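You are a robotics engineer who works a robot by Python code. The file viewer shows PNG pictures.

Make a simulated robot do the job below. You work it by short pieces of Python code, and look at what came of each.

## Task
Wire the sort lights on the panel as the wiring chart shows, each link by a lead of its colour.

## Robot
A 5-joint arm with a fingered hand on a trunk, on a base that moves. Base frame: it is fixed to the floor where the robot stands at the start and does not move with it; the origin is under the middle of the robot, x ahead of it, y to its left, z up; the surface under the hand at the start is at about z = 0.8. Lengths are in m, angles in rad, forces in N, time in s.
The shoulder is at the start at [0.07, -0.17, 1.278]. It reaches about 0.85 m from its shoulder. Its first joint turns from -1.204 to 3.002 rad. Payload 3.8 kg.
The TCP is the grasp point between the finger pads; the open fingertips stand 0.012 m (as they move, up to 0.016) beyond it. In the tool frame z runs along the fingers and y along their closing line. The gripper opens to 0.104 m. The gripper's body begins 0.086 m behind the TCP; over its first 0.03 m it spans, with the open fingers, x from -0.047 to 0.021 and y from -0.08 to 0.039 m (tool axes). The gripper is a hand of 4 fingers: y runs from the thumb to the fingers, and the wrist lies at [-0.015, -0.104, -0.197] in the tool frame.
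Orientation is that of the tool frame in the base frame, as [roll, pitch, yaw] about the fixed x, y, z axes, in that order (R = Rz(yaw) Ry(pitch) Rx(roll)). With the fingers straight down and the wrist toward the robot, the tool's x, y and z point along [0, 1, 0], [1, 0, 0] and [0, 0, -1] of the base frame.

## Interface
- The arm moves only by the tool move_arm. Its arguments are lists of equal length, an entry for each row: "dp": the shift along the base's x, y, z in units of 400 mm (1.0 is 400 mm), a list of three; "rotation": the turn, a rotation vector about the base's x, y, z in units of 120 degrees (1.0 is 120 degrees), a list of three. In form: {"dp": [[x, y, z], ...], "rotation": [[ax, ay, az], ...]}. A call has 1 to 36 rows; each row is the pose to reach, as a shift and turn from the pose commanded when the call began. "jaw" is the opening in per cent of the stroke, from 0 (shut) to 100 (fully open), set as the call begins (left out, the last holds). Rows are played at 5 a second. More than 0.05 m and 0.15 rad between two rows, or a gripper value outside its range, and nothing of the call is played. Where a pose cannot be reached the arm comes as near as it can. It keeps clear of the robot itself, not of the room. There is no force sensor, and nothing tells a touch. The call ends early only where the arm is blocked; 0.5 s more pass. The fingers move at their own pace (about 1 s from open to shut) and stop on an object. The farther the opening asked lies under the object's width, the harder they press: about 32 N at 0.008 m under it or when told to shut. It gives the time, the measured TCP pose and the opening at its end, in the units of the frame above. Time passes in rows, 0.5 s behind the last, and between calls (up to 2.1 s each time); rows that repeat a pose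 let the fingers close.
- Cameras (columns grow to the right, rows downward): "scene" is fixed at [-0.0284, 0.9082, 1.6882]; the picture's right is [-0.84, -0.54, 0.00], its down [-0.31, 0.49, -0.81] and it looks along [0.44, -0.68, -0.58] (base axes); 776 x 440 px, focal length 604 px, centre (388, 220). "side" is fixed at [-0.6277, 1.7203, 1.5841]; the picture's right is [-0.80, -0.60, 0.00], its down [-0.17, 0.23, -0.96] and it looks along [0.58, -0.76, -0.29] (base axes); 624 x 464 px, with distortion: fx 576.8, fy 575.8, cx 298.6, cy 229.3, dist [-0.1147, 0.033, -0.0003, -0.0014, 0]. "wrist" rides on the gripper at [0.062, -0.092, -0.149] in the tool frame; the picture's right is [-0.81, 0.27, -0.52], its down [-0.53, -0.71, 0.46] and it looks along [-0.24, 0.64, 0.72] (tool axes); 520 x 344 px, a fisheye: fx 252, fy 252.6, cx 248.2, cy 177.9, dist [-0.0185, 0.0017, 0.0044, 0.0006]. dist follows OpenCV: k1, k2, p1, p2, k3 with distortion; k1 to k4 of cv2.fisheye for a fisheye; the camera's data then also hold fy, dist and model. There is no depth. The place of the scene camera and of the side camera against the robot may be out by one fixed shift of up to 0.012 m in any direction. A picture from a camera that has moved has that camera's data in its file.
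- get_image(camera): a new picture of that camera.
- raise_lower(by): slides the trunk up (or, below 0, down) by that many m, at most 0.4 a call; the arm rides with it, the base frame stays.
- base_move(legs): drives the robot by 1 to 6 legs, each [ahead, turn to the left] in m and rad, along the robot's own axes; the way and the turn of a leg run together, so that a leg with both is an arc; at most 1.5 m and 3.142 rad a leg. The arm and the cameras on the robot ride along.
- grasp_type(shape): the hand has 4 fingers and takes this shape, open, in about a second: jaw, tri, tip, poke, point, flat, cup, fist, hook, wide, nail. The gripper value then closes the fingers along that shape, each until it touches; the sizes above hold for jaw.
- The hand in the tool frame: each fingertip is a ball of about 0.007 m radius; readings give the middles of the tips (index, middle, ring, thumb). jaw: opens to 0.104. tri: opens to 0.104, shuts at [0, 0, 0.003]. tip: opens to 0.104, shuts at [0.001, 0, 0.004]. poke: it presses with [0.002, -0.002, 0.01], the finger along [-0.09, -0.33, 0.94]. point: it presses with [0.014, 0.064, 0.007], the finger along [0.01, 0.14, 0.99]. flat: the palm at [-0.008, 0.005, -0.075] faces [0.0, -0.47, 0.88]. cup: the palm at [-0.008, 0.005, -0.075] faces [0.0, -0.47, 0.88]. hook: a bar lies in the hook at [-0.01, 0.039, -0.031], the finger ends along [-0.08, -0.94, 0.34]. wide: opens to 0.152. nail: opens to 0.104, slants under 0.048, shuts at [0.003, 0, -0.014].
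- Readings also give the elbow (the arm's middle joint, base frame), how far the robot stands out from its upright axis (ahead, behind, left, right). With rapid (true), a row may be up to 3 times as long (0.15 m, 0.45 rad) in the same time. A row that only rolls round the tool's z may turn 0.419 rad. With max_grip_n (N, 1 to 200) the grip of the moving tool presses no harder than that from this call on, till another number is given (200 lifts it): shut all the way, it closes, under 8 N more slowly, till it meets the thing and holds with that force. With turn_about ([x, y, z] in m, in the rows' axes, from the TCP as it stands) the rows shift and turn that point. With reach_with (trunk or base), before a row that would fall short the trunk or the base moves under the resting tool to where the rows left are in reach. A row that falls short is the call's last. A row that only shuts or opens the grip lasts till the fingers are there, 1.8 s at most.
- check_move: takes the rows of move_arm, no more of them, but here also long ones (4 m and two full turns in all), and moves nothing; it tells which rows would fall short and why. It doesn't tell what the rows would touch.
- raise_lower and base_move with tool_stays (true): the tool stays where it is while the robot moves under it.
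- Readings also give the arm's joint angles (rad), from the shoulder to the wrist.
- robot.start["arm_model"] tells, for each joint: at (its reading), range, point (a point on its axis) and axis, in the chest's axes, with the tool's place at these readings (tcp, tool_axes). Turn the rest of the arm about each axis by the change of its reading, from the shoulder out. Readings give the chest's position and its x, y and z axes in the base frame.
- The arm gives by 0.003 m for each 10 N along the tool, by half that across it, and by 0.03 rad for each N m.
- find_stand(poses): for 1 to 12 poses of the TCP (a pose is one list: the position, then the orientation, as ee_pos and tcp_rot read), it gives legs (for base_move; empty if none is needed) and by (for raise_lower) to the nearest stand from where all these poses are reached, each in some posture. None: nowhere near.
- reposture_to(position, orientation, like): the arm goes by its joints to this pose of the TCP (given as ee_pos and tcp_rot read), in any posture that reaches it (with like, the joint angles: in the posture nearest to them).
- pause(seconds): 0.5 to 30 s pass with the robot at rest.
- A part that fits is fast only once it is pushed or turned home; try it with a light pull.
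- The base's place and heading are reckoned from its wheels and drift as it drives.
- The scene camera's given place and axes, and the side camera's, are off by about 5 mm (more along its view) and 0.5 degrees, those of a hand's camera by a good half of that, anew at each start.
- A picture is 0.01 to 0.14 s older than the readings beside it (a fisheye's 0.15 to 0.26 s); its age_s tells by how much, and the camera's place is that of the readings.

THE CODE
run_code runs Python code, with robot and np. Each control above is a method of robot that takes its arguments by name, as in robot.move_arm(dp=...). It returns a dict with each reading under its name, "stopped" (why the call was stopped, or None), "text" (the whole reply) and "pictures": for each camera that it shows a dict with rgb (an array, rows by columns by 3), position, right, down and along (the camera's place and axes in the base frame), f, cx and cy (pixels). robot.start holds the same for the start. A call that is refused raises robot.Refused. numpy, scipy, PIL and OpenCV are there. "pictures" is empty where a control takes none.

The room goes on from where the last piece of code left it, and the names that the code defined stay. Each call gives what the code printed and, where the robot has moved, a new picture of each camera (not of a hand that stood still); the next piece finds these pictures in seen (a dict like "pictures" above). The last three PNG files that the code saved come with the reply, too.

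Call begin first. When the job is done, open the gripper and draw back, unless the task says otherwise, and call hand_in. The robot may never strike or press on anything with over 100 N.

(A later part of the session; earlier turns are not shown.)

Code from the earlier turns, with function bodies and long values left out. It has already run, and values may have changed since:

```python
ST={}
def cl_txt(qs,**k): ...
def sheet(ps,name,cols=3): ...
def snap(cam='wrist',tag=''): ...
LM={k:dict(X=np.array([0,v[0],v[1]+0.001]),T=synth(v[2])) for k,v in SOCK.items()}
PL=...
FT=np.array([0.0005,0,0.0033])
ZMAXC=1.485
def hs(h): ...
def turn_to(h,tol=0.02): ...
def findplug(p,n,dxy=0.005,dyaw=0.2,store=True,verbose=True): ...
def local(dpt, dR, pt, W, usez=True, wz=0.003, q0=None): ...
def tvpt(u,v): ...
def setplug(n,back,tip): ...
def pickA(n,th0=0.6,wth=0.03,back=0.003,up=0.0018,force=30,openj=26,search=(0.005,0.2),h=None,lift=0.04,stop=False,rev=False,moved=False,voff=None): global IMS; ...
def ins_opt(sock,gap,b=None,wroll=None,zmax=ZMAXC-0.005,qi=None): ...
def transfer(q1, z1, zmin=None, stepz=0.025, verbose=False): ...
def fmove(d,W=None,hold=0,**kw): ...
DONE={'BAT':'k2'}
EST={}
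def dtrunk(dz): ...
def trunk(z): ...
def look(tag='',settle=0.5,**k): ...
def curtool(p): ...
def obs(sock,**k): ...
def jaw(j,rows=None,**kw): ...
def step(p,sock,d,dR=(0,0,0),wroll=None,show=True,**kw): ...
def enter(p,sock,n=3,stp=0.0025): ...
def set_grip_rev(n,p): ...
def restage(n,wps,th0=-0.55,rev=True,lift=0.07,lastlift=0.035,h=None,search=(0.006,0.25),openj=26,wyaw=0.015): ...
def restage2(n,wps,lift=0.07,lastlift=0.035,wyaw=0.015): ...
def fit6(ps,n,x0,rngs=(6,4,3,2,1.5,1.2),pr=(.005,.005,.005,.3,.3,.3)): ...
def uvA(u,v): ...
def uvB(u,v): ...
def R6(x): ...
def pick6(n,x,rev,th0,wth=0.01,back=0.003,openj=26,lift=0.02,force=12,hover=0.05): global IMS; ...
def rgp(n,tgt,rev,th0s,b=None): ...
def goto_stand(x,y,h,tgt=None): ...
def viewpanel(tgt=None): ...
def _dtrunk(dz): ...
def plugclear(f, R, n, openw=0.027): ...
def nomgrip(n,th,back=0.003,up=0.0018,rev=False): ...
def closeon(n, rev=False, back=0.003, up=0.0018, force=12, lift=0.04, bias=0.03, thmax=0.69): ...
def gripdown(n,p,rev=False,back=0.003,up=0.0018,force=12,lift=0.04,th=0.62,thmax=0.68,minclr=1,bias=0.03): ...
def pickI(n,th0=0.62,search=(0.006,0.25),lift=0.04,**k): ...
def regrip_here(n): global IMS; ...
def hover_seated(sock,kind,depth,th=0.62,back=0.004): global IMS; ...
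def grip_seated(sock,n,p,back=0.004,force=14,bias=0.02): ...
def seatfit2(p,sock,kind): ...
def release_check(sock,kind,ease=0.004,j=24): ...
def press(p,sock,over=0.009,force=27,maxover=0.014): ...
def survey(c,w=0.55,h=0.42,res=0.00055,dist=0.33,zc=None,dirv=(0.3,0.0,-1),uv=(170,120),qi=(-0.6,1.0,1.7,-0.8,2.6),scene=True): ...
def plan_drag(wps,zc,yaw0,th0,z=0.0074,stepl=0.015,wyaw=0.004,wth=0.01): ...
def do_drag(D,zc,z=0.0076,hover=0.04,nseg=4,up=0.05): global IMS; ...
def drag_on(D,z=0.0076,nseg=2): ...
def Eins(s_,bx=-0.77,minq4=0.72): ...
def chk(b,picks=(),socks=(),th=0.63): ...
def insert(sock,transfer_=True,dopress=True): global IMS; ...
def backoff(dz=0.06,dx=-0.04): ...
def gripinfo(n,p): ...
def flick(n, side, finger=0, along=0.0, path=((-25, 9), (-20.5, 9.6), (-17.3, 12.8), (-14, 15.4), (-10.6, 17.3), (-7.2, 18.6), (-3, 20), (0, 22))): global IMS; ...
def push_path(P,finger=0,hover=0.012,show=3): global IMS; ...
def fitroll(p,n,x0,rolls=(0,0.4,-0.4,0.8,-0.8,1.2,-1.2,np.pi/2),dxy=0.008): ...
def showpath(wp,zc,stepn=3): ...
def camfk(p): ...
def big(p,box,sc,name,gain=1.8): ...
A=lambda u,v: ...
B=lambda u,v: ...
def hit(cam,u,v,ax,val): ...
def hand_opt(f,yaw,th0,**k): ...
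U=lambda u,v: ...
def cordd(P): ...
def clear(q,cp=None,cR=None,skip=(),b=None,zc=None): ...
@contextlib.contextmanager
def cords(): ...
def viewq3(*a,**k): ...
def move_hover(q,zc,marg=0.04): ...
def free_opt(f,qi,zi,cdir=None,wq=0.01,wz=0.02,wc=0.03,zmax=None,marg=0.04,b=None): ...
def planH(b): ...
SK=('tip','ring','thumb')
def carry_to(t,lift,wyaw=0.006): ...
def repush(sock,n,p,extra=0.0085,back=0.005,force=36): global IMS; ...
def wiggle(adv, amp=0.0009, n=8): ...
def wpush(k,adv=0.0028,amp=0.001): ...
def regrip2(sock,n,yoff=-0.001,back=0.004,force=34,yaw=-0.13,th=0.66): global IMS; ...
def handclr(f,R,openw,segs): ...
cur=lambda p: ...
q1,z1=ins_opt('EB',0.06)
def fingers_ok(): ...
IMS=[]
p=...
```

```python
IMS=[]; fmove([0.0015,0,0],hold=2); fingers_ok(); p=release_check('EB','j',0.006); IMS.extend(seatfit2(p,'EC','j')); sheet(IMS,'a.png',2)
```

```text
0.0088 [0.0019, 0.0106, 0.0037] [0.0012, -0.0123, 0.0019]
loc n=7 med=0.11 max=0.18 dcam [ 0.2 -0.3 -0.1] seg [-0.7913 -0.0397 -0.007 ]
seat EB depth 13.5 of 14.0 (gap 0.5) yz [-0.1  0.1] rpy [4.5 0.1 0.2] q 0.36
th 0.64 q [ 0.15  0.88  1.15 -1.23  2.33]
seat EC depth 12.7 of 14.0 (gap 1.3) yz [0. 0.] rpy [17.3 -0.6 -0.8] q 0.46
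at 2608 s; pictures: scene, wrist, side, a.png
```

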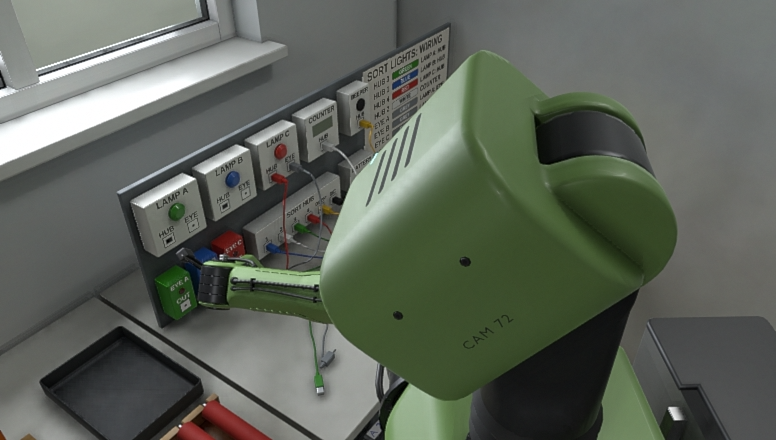

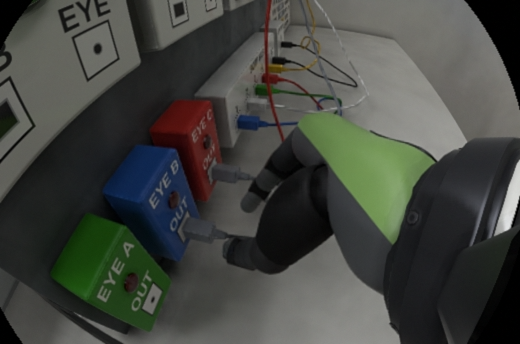

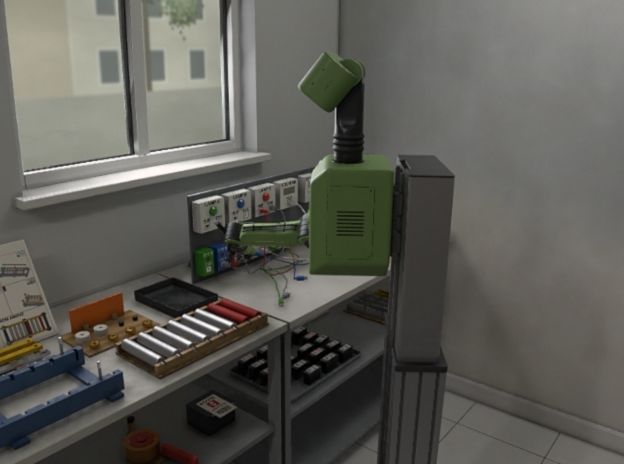

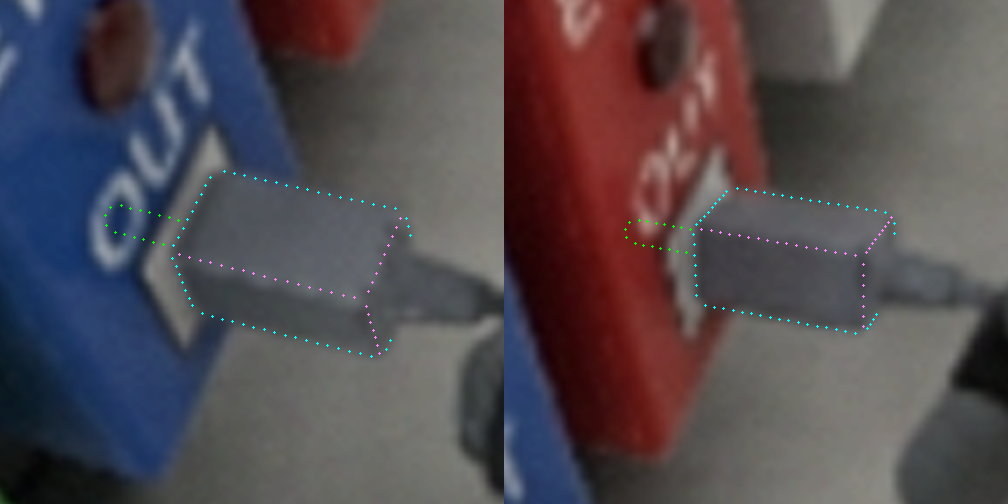

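```python
DONE['EB']='c2'; PL.pop('c2',None)
dtrunk(0.03); fmove([-0.02,0,0])
f=LM['EC']['X']+[-0.0013-0.013-0.004,0,0.0005]; h=hand_opt(f,0.02,0.63,wth=0.03,zmax=ZMAXC-0.025,mp=0.003); print(hs(h))
dq=local(np.array([-0.035,0,0]),np.zeros(3),FT,np.eye(3)*0.03,False,q0=h['q'])[0]
transfer(h['q']+dq,h['zc']+0.045); trunk(h['zc']+0.025); p=look(skip=('EC',)); IMS=[]; IMS.extend(seatfit2(p,'EC','j'))
ST['seat'][3:]=[0.3,0,0]; ST['seat'][1]=-0.001; ST['seat'][2]=-0.0007
p=grip_seated('EC','a1',p,back=0.003,force=14,bias=0.02); fingers_ok(); sheet(IMS,'a.png',2)
```

```text
q [ 0.36  0.89  0.67 -0.86  2.14] zc 1.288 err [-0.  0.  0.] dyaw 0.00 th 0.63 roll 0.00
loc n=7 med=0.07 max=0.11 dcam [0.9 0.7 0.7] seg [-0.7912 -0.0396 -0.007 ]
seat EC depth 12.6 of 14.0 (gap 1.4) yz [ 0.1 -0. ] rpy [18.  -0.7 -1.9] q 0.40
  align d [32.1 -1.8 -6.7] dR [54.  1. 20.] dz 0.0 left [ 9. 13.  5.]
err(along,left,up) [-1.6  0.6 19.7] dyaw 0.002 th 0.64 roll 0.012
err(along,left,up) [-0.2  0.5 -0.3] dyaw 0.005 th 0.64 roll 0.020
grip 0.0146 [0.0004, 0.0111, 0.0031] [0.0001, -0.0143, 0.0017]
  inhand d(mm) [ 0.1  0.7 -0.1] rot(deg r,p,y) [-0.1 -0.4  0. ] q 0.31
tip(x,y,z) [12.75 -0.39 -0.43]  roll,pitch,yaw [17.1 -0.4 -0. ]
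    0.0146 [0.0004, 0.0111, 0.0031] [0.0001, -0.0143, 0.0017]
at 2620 s; pictures: scene, wrist, side, a.png
```

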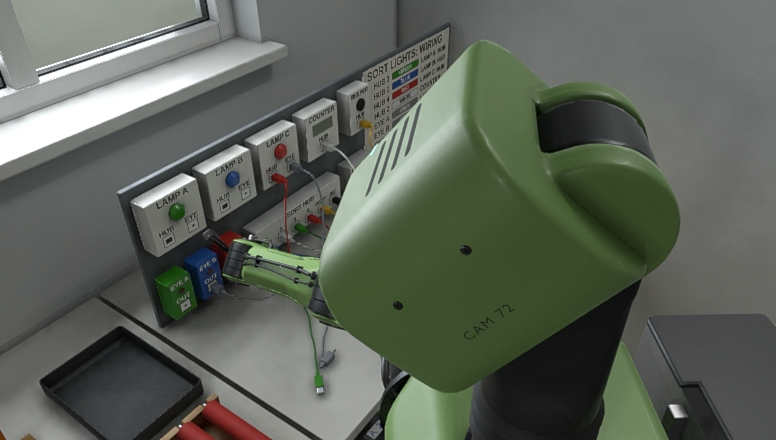

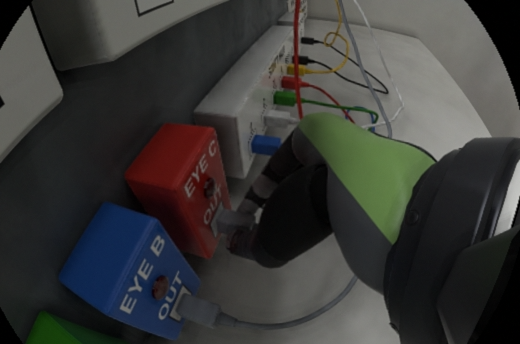

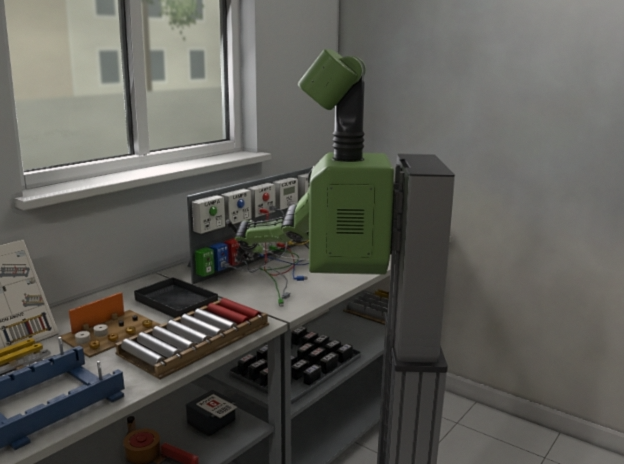

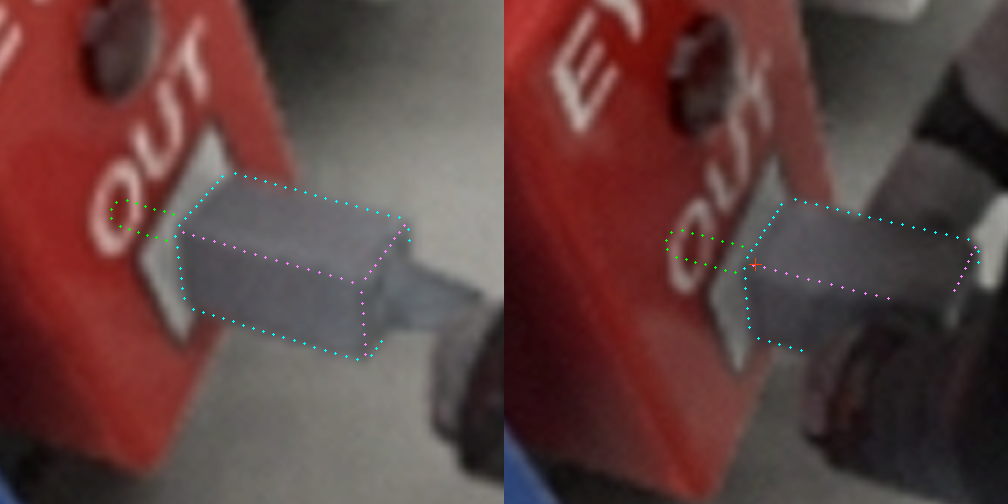

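```python
IMS=[]; jaw(0,rows=3,max_grip_n=18)
for i in range(2):
    if fingers_ok(): fmove([0.0025,0,0],hold=2)
fingers_ok(); p=release_check('EC','j',0.003); IMS.extend(seatfit2(p,'EB','j')); sheet(IMS,'a.png',2)
```

```text
0.0121 [0.001, 0.0109, 0.0043] [-0.0003, -0.0132, 0.0021]
    0.0121 [0.001, 0.0109, 0.0043] [-0.0003, -0.0132, 0.0021]
    0.0122 [0.0012, 0.0115, 0.0031] [-0.0003, -0.0129, 0.0009]
loc n=9 med=0.10 max=0.28 dcam [-0.2 -0.6  0.4] seg [-0.7912 -0.0398 -0.0071]
seat EC depth 12.7 of 14.0 (gap 1.3) yz [-0.1  0.1] rpy [11.1 -0.1 -0.4] q 0.38
th 0.65 q [ 0.1   0.92  0.95 -0.98  2.34]
seat EB depth 13.7 of 14.0 (gap 0.3) yz [0.1 0. ] rpy [7.6 0.  0.9] q 0.32
at 2628 s; pictures: scene, wrist, side, a.png
```

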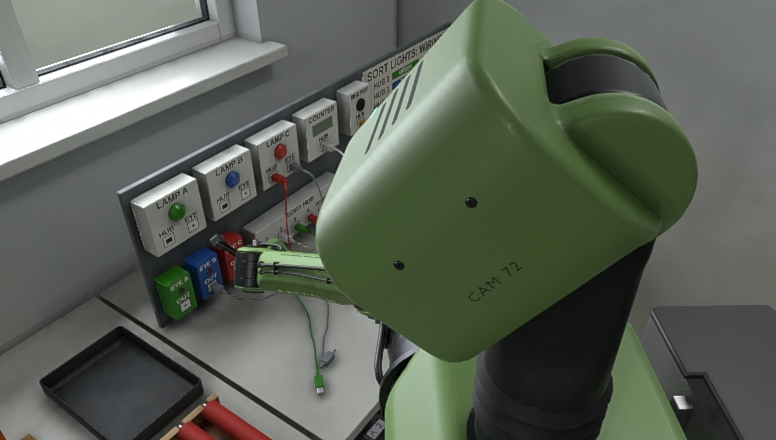

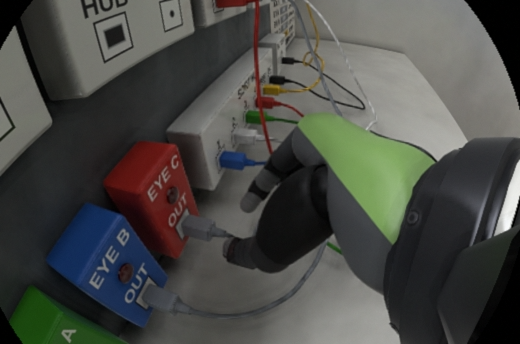

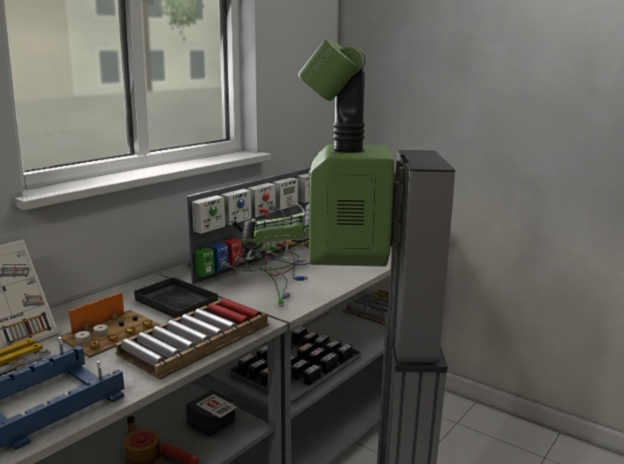

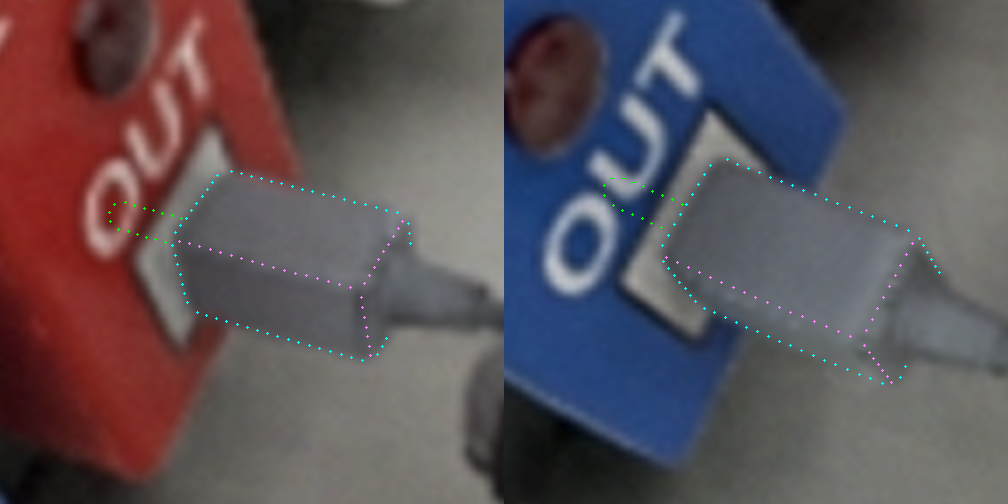

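```python
IMS=[]; seatfit2(p,'EC','j'); ST['seat'][1]=-0.001; ST['seat'][2]=-0.0007
p=grip_seated('EC','a1',p,back=0.003,force=14,bias=0.03); jaw(0,rows=3,max_grip_n=27)
for i in range(3):
    if fingers_ok(): fmove([0.003,0,0],hold=2)
fingers_ok(); IMS=[]; p=release_check('EC','j',0.0055); sheet(IMS,'a.png',1)
```

```text
seat EC depth 12.7 of 14.0 (gap 1.3) yz [-0.1  0.1] rpy [11.1 -0.1 -0.4] q 0.38
  align d [35.  -0.7 -0. ] dR [49.  1. 19.] dz 0.0 left [ 8. 11.  4.]
err(along,left,up) [-1.2 -0.  19.6] dyaw 0.007 th 0.64 roll 0.008
err(along,left,up) [-0.2  0.7  0.1] dyaw 0.008 th 0.64 roll 0.011
grip 0.0113 [0.0039, 0.0121, 0.0049] [0.0003, -0.0137, 0.0032]
  inhand d(mm) [ 0.5 -0.3  0.1] rot(deg r,p,y) [-0.1  2.   0.1] q 0.26
tip(x,y,z) [13.18 -1.18 -1.68]  roll,pitch,yaw [10.9  1.8 -0.1]
    0.0099 [0.001, 0.0116, 0.0048] [0.001, -0.0122, 0.0024]
    0.0095 [0.001, 0.0116, 0.0048] [0.0002, -0.0122, 0.0022]
    0.0095 [0.001, 0.0116, 0.0048] [0.0002, -0.0122, 0.0022]
    0.0099 [0.001, 0.0116, 0.0048] [-0.0008, -0.0119, 0.0017]
loc n=9 med=0.15 max=0.24 dcam [ 0.4 -0.6  1. ] seg [-0.7912 -0.04   -0.0072]
seat EC depth 13.4 of 14.0 (gap 0.6) yz [0.1 0. ] rpy [ 8.5 -0.6 -0.5] q 0.36
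th 0.65 q [ 0.1   0.92  0.95 -0.97  2.33]
at 2642 s; pictures: scene, wrist, side, a.png
```

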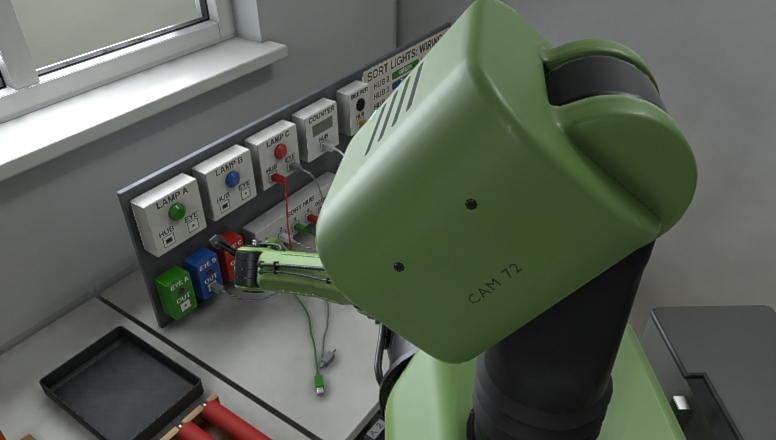

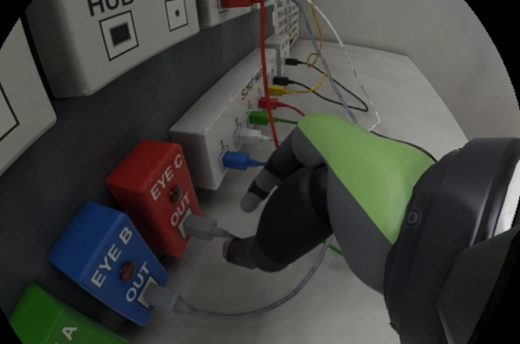

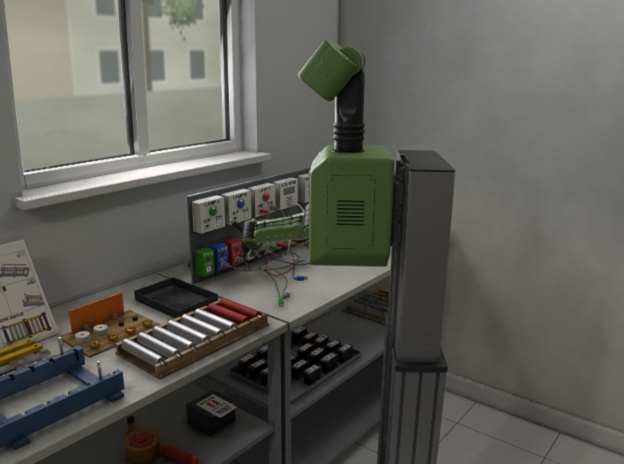

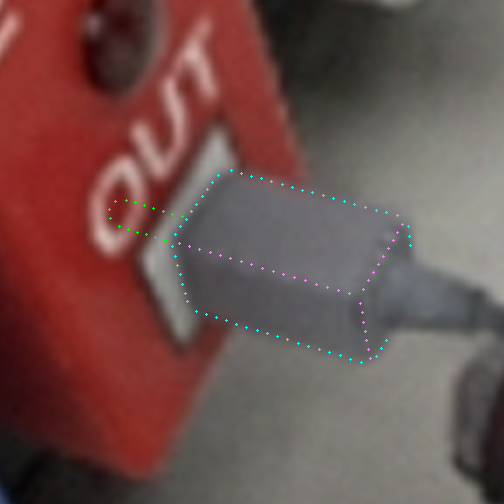

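```python
backoff(0.08,-0.06)
p=survey((-0.22,0.24),w=0.45,h=0.42,res=0.00045,scene=False,uv=(160,130))
```

```text
view q [-1.1   1.15  1.87 -1.02  2.95] tcp [-0.371  0.29   0.884] cam [-0.393  0.369  1.05 ] pix [164. 145.] [(0.07, 'tip'), (0.124, 'tip'), (0.901, 'upper')]
  path [(0.069, 'tip'), (-0.008, 'tip')] ends (-0.014, 'tip') (0.124, 'tip')
loc n=7 med=0.05 max=0.09 dcam [1.1 0.4 0.6] seg [-0.791  -0.04   -0.0072]
at 2650 s; pictures: scene, wrist, side, b.png
```

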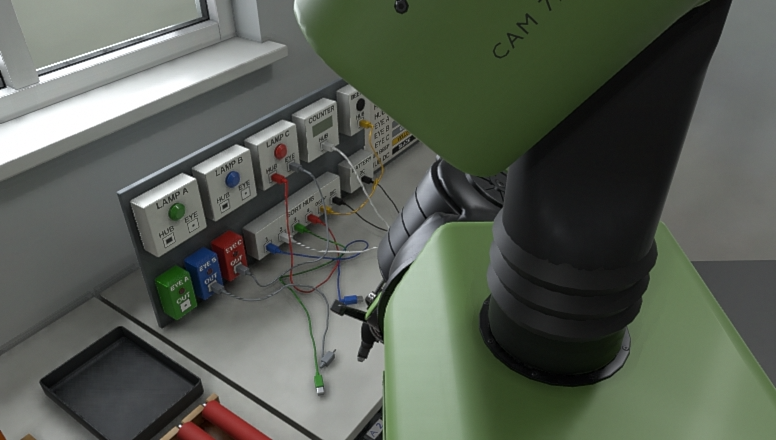

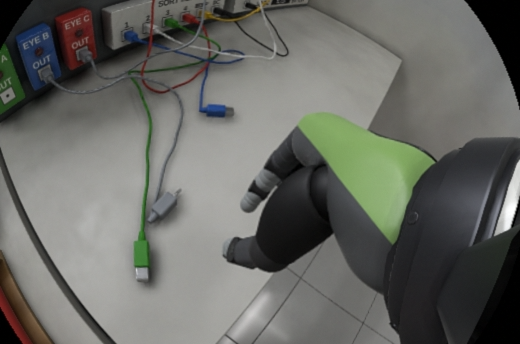

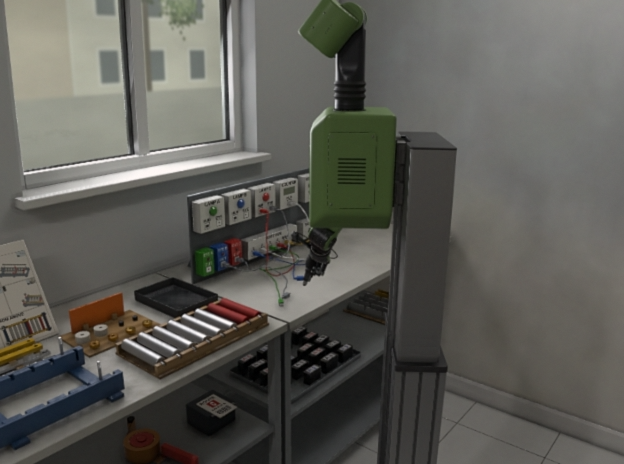

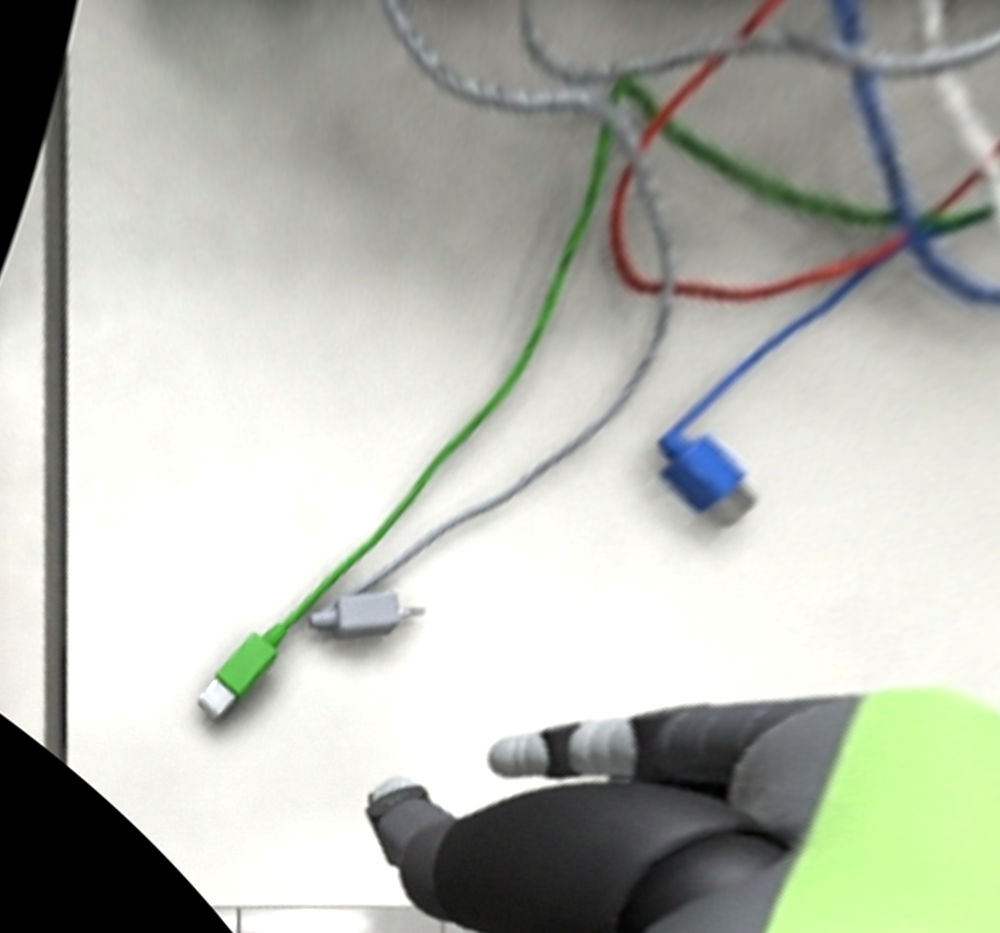

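```python
setplug('c1',(340,617),(424,610)); findplug(p,'c1',0.005,0.2)
print(tvpt(560,420),tvpt(555,462),tvpt(508,385),tvpt(665,440))
wps=[[-0.198,0.218,0.8],[-0.27,0.195,0.8],[-0.365,0.125,0.8]]
for zc in (1.25,1.3,1.35):
    D=plan_drag(wps,zc,0.8,0.3); print(zc); 
    for h in D[::4]+D[-1:]: print('  ',hs(h),plugclear(h['f'],h['R'],'c1',0.0))
```

```text
c1 [-0.287  0.3   -1.488]
c1 [-0.2875  0.3006 -1.4602] moved [-0.8  0.5  1.6] score 8.4 q 0.43
[-0.1991  0.213 ] [-0.218   0.2152] [-0.1833  0.2364] [-0.2081  0.1658]
1.25
   q [-0.8   1.3   0.84  0.57  2.08] zc 1.250 err [ 0.1 -0.  -0.1] dyaw 0.69 th 0.40 roll 0.01 [(20, 'table')]
   q [-0.8   1.23  0.67  0.9   1.91] zc 1.250 err [ 0.1 -0.1 -0.1] dyaw 0.87 th 0.46 roll 0.00 [(5, 'b1:ring'), (17, 'table')]
   q [-0.82  1.17  0.54  1.09  1.81] zc 1.250 err [ 0.1 -0.1 -0.1] dyaw 0.94 th 0.46 roll 0.00 [(17, 'table')]
   q [-0.85  1.12  0.42  1.21  1.7 ] zc 1.250 err [ 0.1 -0.  -0.1] dyaw 0.98 th 0.41 roll 0.01 [(19, 'table')]
   q [-0.86  1.11  0.39  1.23  1.67] zc 1.250 err [ 0.1 -0.  -0.1] dyaw 0.99 th 0.40 roll 0.01 [(19, 'table')]
1.3
   q [-0.85  1.25  1.18 -0.18  2.48] zc 1.300 err [-0.  0.  0.] dyaw 0.09 th 0.36 roll -0.00 [(11, 'b1:ring'), (21, 'table')]
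   q [-1.1   1.35  1.48 -0.67  2.95] zc 1.300 err [ 0.6  0.1 -1.6] dyaw -0.28 th 0.34 roll -0.06 [(22, 'table')]
   q [-1.1   1.25  1.57 -0.97  2.95] zc 1.300 err [ 0.9  0.4 -3. ] dyaw -0.46 th 0.31 roll -0.20 [(24, 'table')]
   q [-1.1   1.16  1.58 -1.13  2.95] zc 1.300 err [ 1.1  0.6 -3.9] dyaw -0.60 th 0.29 roll -0.30 [(25, 'table')]
   q [-1.1   1.13  1.58 -1.16  2.95] zc 1.300 err [ 1.1  0.7 -4.1] dyaw -0.63 th 0.28 roll -0.32 [(25, 'table')]
1.35
   q [-0.55  1.    1.   -0.18  2.31] zc 1.350 err [-0.1  0.   0. ] dyaw -0.07 th 0.48 roll -0.01 [(5, 'b1:ring'), (16, 'table')]
   q [-0.81  1.09  1.19 -0.29  2.36] zc 1.350 err [ 0. -0. -0.] dyaw -0.00 th 0.30 roll 0.00 [(24, 'table')]
   q [-0.98  1.13  1.31 -0.47  2.61] zc 1.350 err [ 0.  0. -0.] dyaw -0.19 th 0.24 roll 0.00 [(26, 'table')]
   q [-1.1   1.13  1.35 -0.56  2.84] zc 1.350 err [ 0.1 -0.  -0.2] dyaw -0.40 th 0.25 roll -0.00 [(25, 'table')]
   q [-1.1   1.1   1.37 -0.63  2.95] zc 1.350 err [ 0.2 -0.  -0.5] dyaw -0.53 th 0.30 roll -0.02 [(23, 'table')]
at 2650 s; pictures: none, as the robot has not moved
```

```python
D=plan_drag(wps,1.35,0.8,0.28,wth=0.03)
print([plugclear(h['f'],h['R'],'c1',0.0)[0] for h in D]); print(hs(D[0]))
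p=do_drag(D,1.35,nseg=4); sheet(IMS,'a.png',3); dtrunk(0.06); jaw(24)
p=survey((-0.25,0.22),w=0.45,h=0.42,res=0.00045,scene=False,uv=(160,130))
```

```text
[(11, 'b1:ring'), (11, 'b1:ring'), (23, 'table'), (24, 'table'), (24, 'table'), (24, 'table'), (24, 'table'), (25, 'table'), (25, 'table'), (25, 'table'), (25, 'table'), (25, 'table'), (25, 'table'), (24, 'table')]
q [-0.56  1.01  1.03 -0.22  2.17] zc 1.350 err [-0.4  0.1  0.1] dyaw 0.02 th 0.38 roll -0.07
  path [(0.047, 'tip'), (-0.031, 'tip')] ends (0.123, 'tip') (-0.031, 'tip')
at [-0.1987  0.2183  0.8107] h 8.9 True
at [-0.2408  0.2059  0.8096] h 7.8 True
at [-0.2803  0.1878  0.8095] h 7.7 True
localize: too few 0
at [-0.3279  0.1529  0.8092] h 7.4 False
localize: too few 0
end [-0.3654  0.1252  0.8091]
view q [-1.1   1.08  1.88 -1.07  2.95] tcp [-0.398  0.282  0.884] cam [-0.411  0.364  1.05 ] pix [163. 143.] [(0.07, 'tip'), (0.152, 'tip'), (0.9, 'upper')]
  path [(0.054, 'tip'), (0.125, 'tip')] ends (0.121, 'tip') (0.152, 'tip')
loc n=6 med=0.07 max=0.14 dcam [ 0.1 -0.4  0.6] seg [-0.7909 -0.0388 -0.0077]
at 2672 s; pictures: scene, wrist, side, a.png, b.png
```

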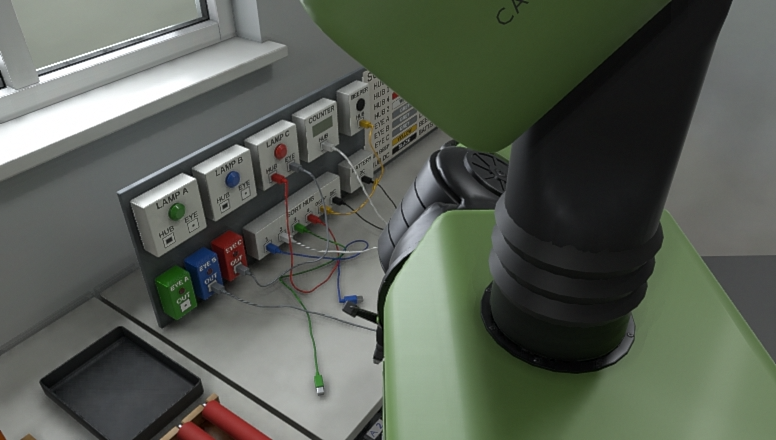

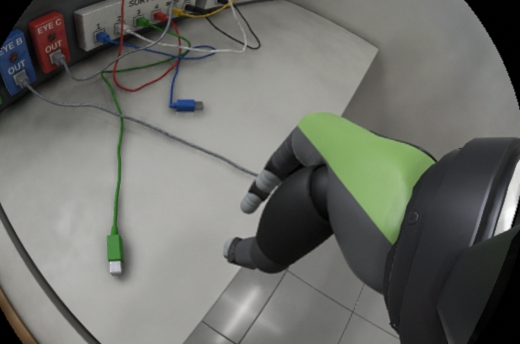

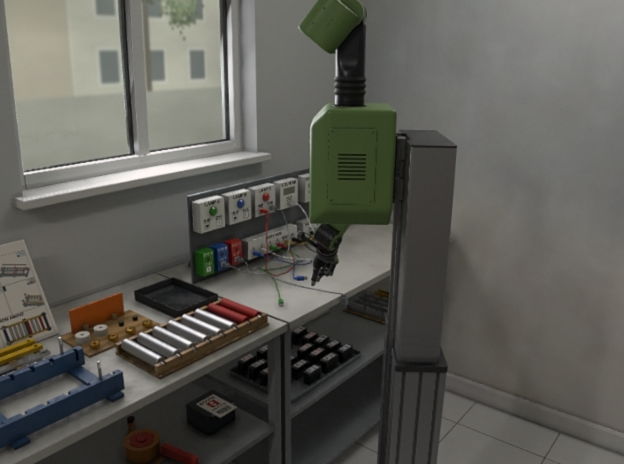

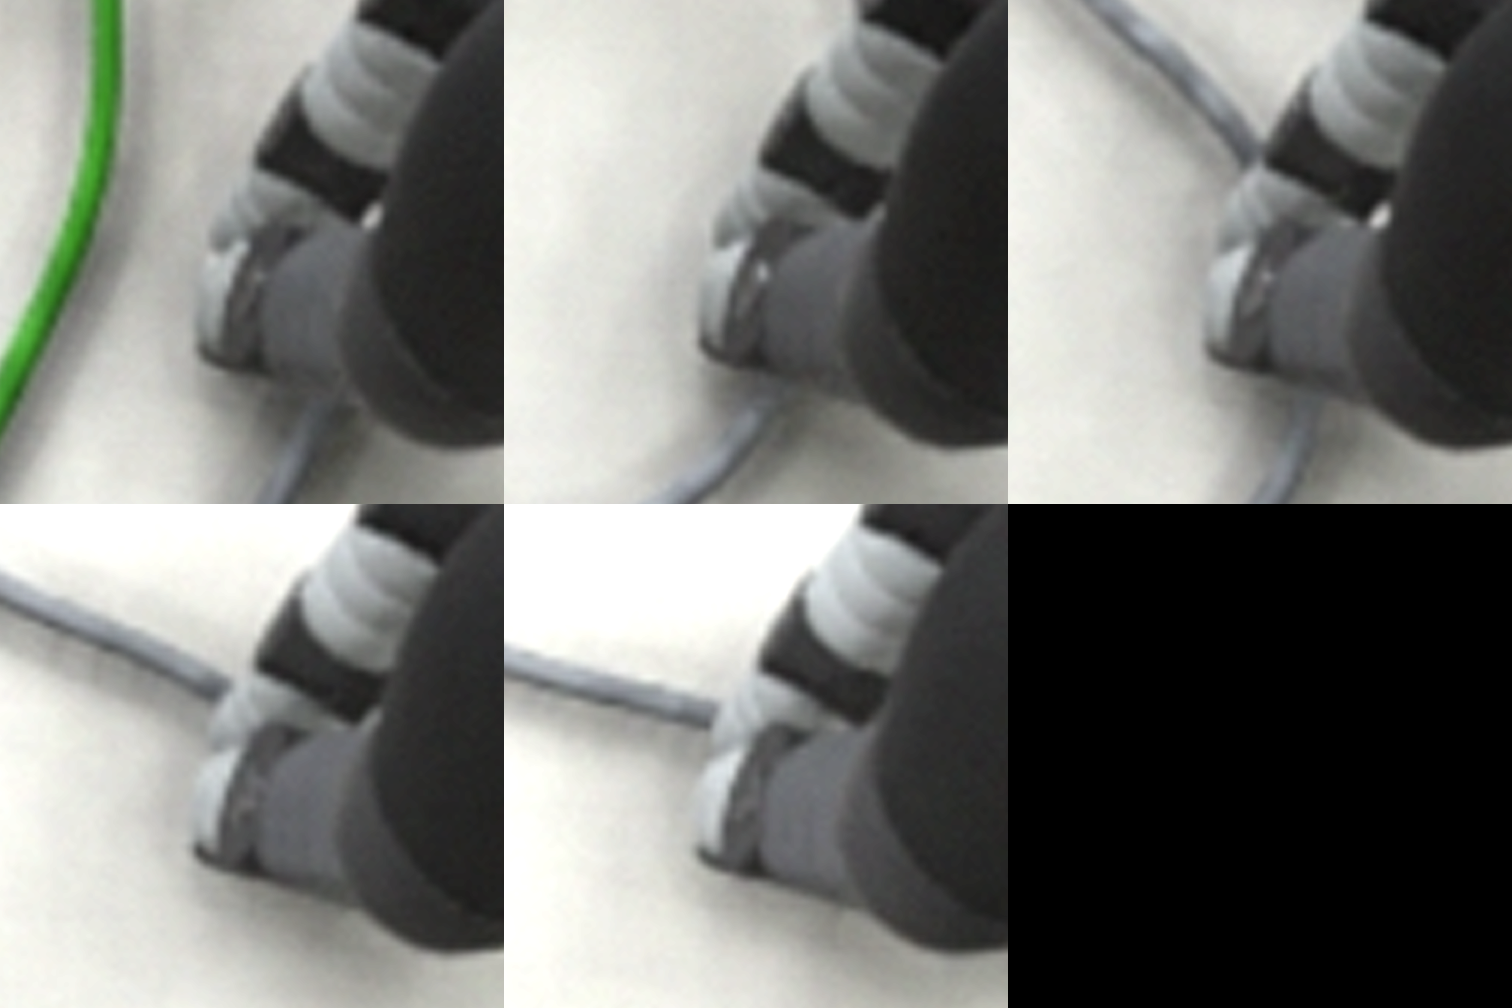

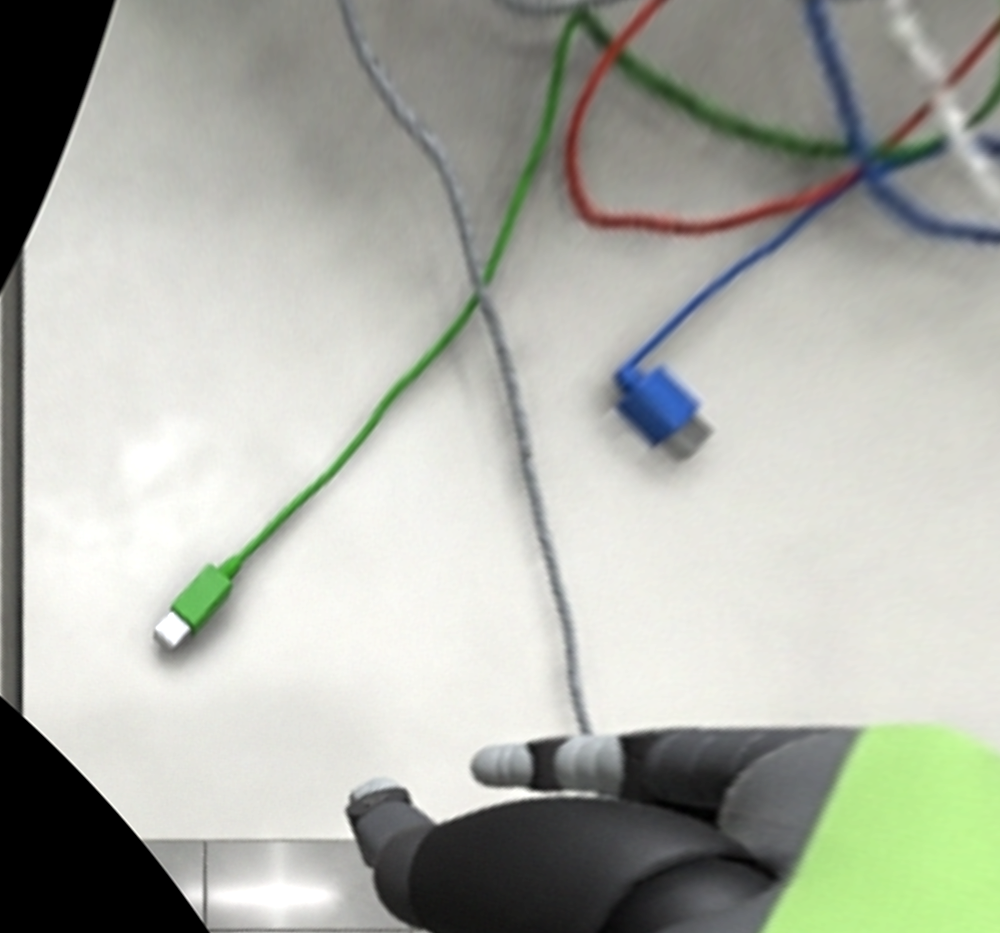

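```python
p=survey((-0.40,0.16),w=0.36,h=0.25,res=0.00036,dist=0.3,uv=(150,150),scene=False)
```

```text
view q [-0.67  0.74  1.76 -0.83  2.67] tcp [-0.323  0.439  0.849] cam [-0.364  0.449  1.029] pix [420.  80.] [(0.027, 'tip'), (0.075, 'tip'), (0.955, 'upper')]
  path [(0.027, 'tip'), (0.075, 'tip')] ends (0.152, 'tip') (0.075, 'tip')
loc n=4 med=0.04 max=0.06 dcam [-0.1 -0.3  0.7] seg [-0.7909 -0.0387 -0.0077]
at 2675 s; pictures: scene, wrist, side, b.png
```

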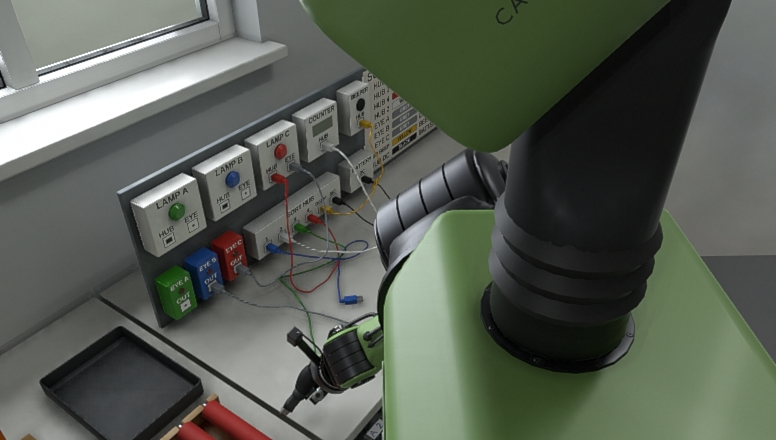

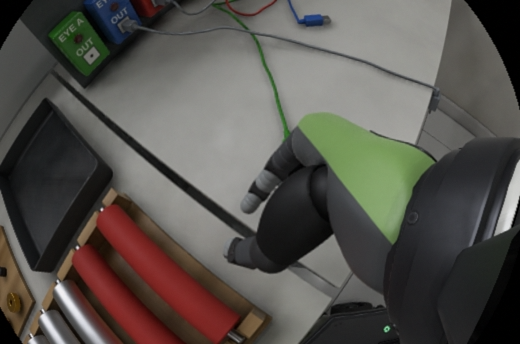

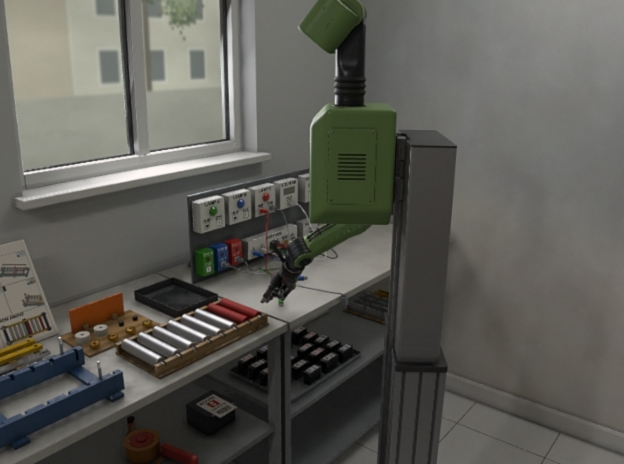

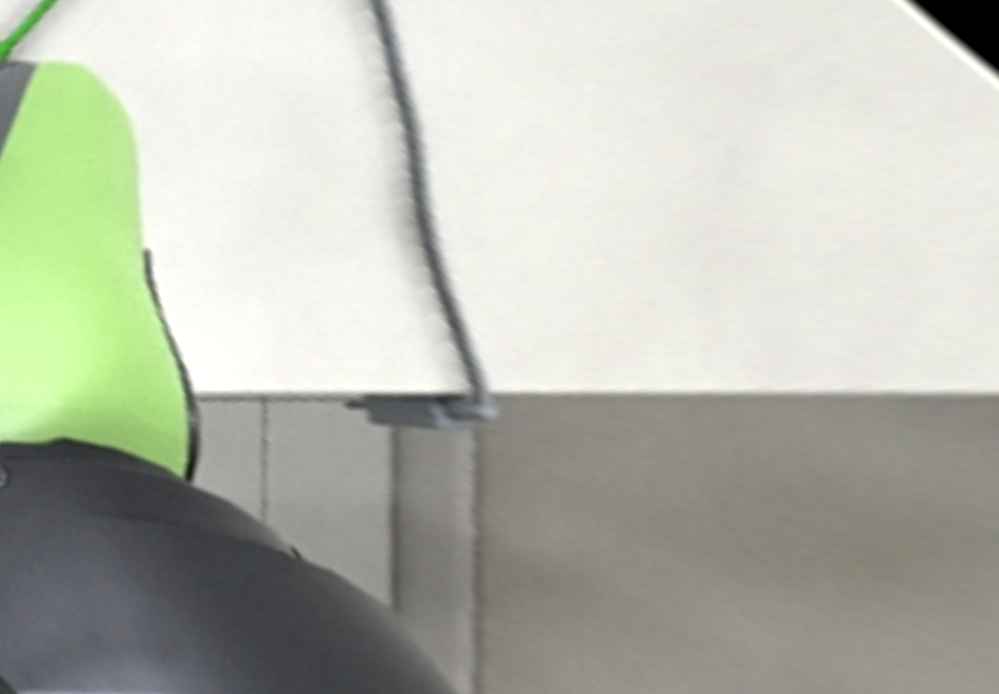

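```python
dtrunk(0.04)
wps=[[-0.14,0.238,0.7],[-0.14,0.33,0.7],[-0.13,0.41,0.7]]
for zc in (1.3,1.35):
    D=plan_drag(wps,zc,0.7,0.3,wth=0.02); print(zc)
    for h in D[::4]+D[-1:]: print('  ',hs(h),cl_txt([h['q']],zc=zc,skip=SK))
```

```text
1.3
   q [ 0.47  0.81  0.5  -1.37  2.3 ] zc 1.300 err [ 0.2  0.  -0.1] dyaw -1.23 th 0.30 roll -0.03 [(0.048, 'palm2'), (0.051, 'cam'), (0.949, 'palm2')]
   q [ 0.35  0.75  0.81 -1.54  2.37] zc 1.300 err [ 0.2  0.1 -0.1] dyaw -1.17 th 0.32 roll -0.03 [(0.047, 'palm2'), (0.059, 'cam'), (1.006, 'palm2')]
   q [ 0.13  0.74  1.18 -1.49  2.23] zc 1.300 err [ 0.1  0.1 -0.1] dyaw -0.79 th 0.34 roll -0.03 [(0.044, 'flange'), (0.094, 'cam'), (1.048, 'palm2')]
   q [ 0.08  0.72  1.32 -1.39  2.  ] zc 1.300 err [0. 0. 0.] dyaw -0.45 th 0.30 roll -0.01 [(0.018, 'palm'), (0.126, 'palm2'), (1.067, 'upper')]
   q [ 0.08  0.72  1.32 -1.39  2.  ] zc 1.300 err [0. 0. 0.] dyaw -0.45 th 0.30 roll -0.01 [(0.018, 'palm'), (0.126, 'palm2'), (1.067, 'upper')]
1.35
   q [ 0.33  0.77  0.53 -1.1   2.2 ] zc 1.350 err [ 0.1  0.  -0.1] dyaw -0.95 th 0.32 roll -0.03 [(0.047, 'palm2'), (0.077, 'cam'), (0.939, 'palm2')]
   q [ 0.14  0.74  0.9  -1.21  2.22] zc 1.350 err [ 0.1  0.1 -0.1] dyaw -0.78 th 0.34 roll -0.03 [(0.046, 'palm2'), (0.097, 'cam'), (0.99, 'palm2')]
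   q [ 0.03  0.73  1.11 -1.15  2.06] zc 1.350 err [ 0.   0.1 -0.1] dyaw -0.48 th 0.32 roll -0.02 [(0.047, 'palm2'), (0.121, 'cam'), (1.035, 'palm2')]
   q [ 0.02  0.69  1.2  -1.06  1.85] zc 1.350 err [ 0.  0. -0.] dyaw -0.21 th 0.30 roll -0.01 [(0.047, 'palm2'), (0.119, 'palm2'), (1.064, 'upper')]
   q [ 0.02  0.69  1.2  -1.06  1.85] zc 1.350 err [ 0.  0. -0.] dyaw -0.21 th 0.30 roll -0.01 [(0.047, 'palm2'), (0.119, 'palm2'), (1.064, 'upper')]
at 2676 s; pictures: scene, wrist, side
```

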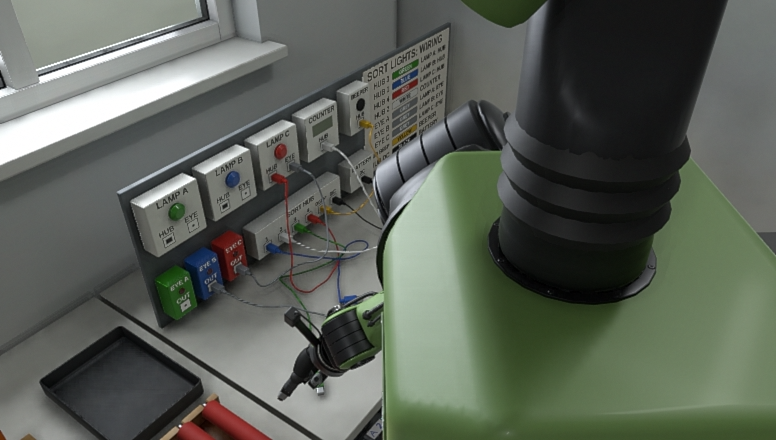

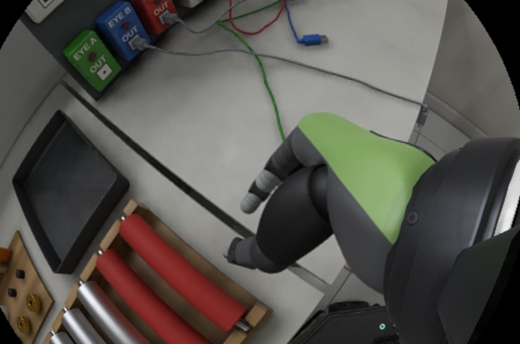

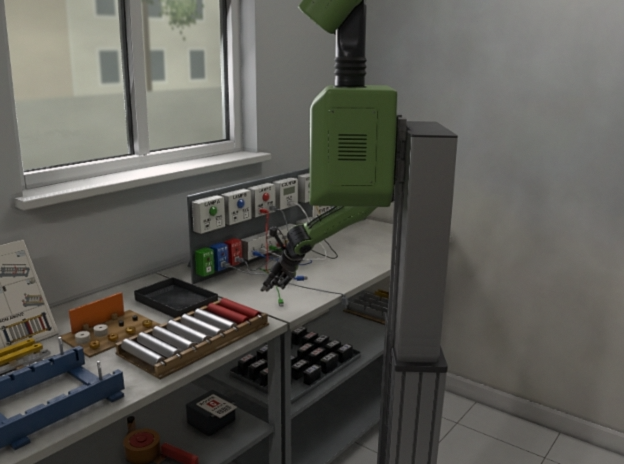

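```python
D=plan_drag(wps,1.35,0.7,0.3,wth=0.02); print(len(D))
p=do_drag(D[:9],1.35,nseg=2,hover=0.06)
a=snap('side'); big(a,(230,230,400,330),7,'b.png',1.6); sheet(IMS,'a.png',3)
```

```text
13
  path [(0.039, 'tip'), (-0.035, 'tip')] ends (0.076, 'tip') (-0.035, 'tip')
at [-0.1398  0.2372  0.8104] h 8.6 True
at [-0.1388  0.2938  0.81  ] h 8.2 True
end [-0.1344  0.3512  0.8097]
at 2695 s; pictures: scene, wrist, side, b.png, a.png
```

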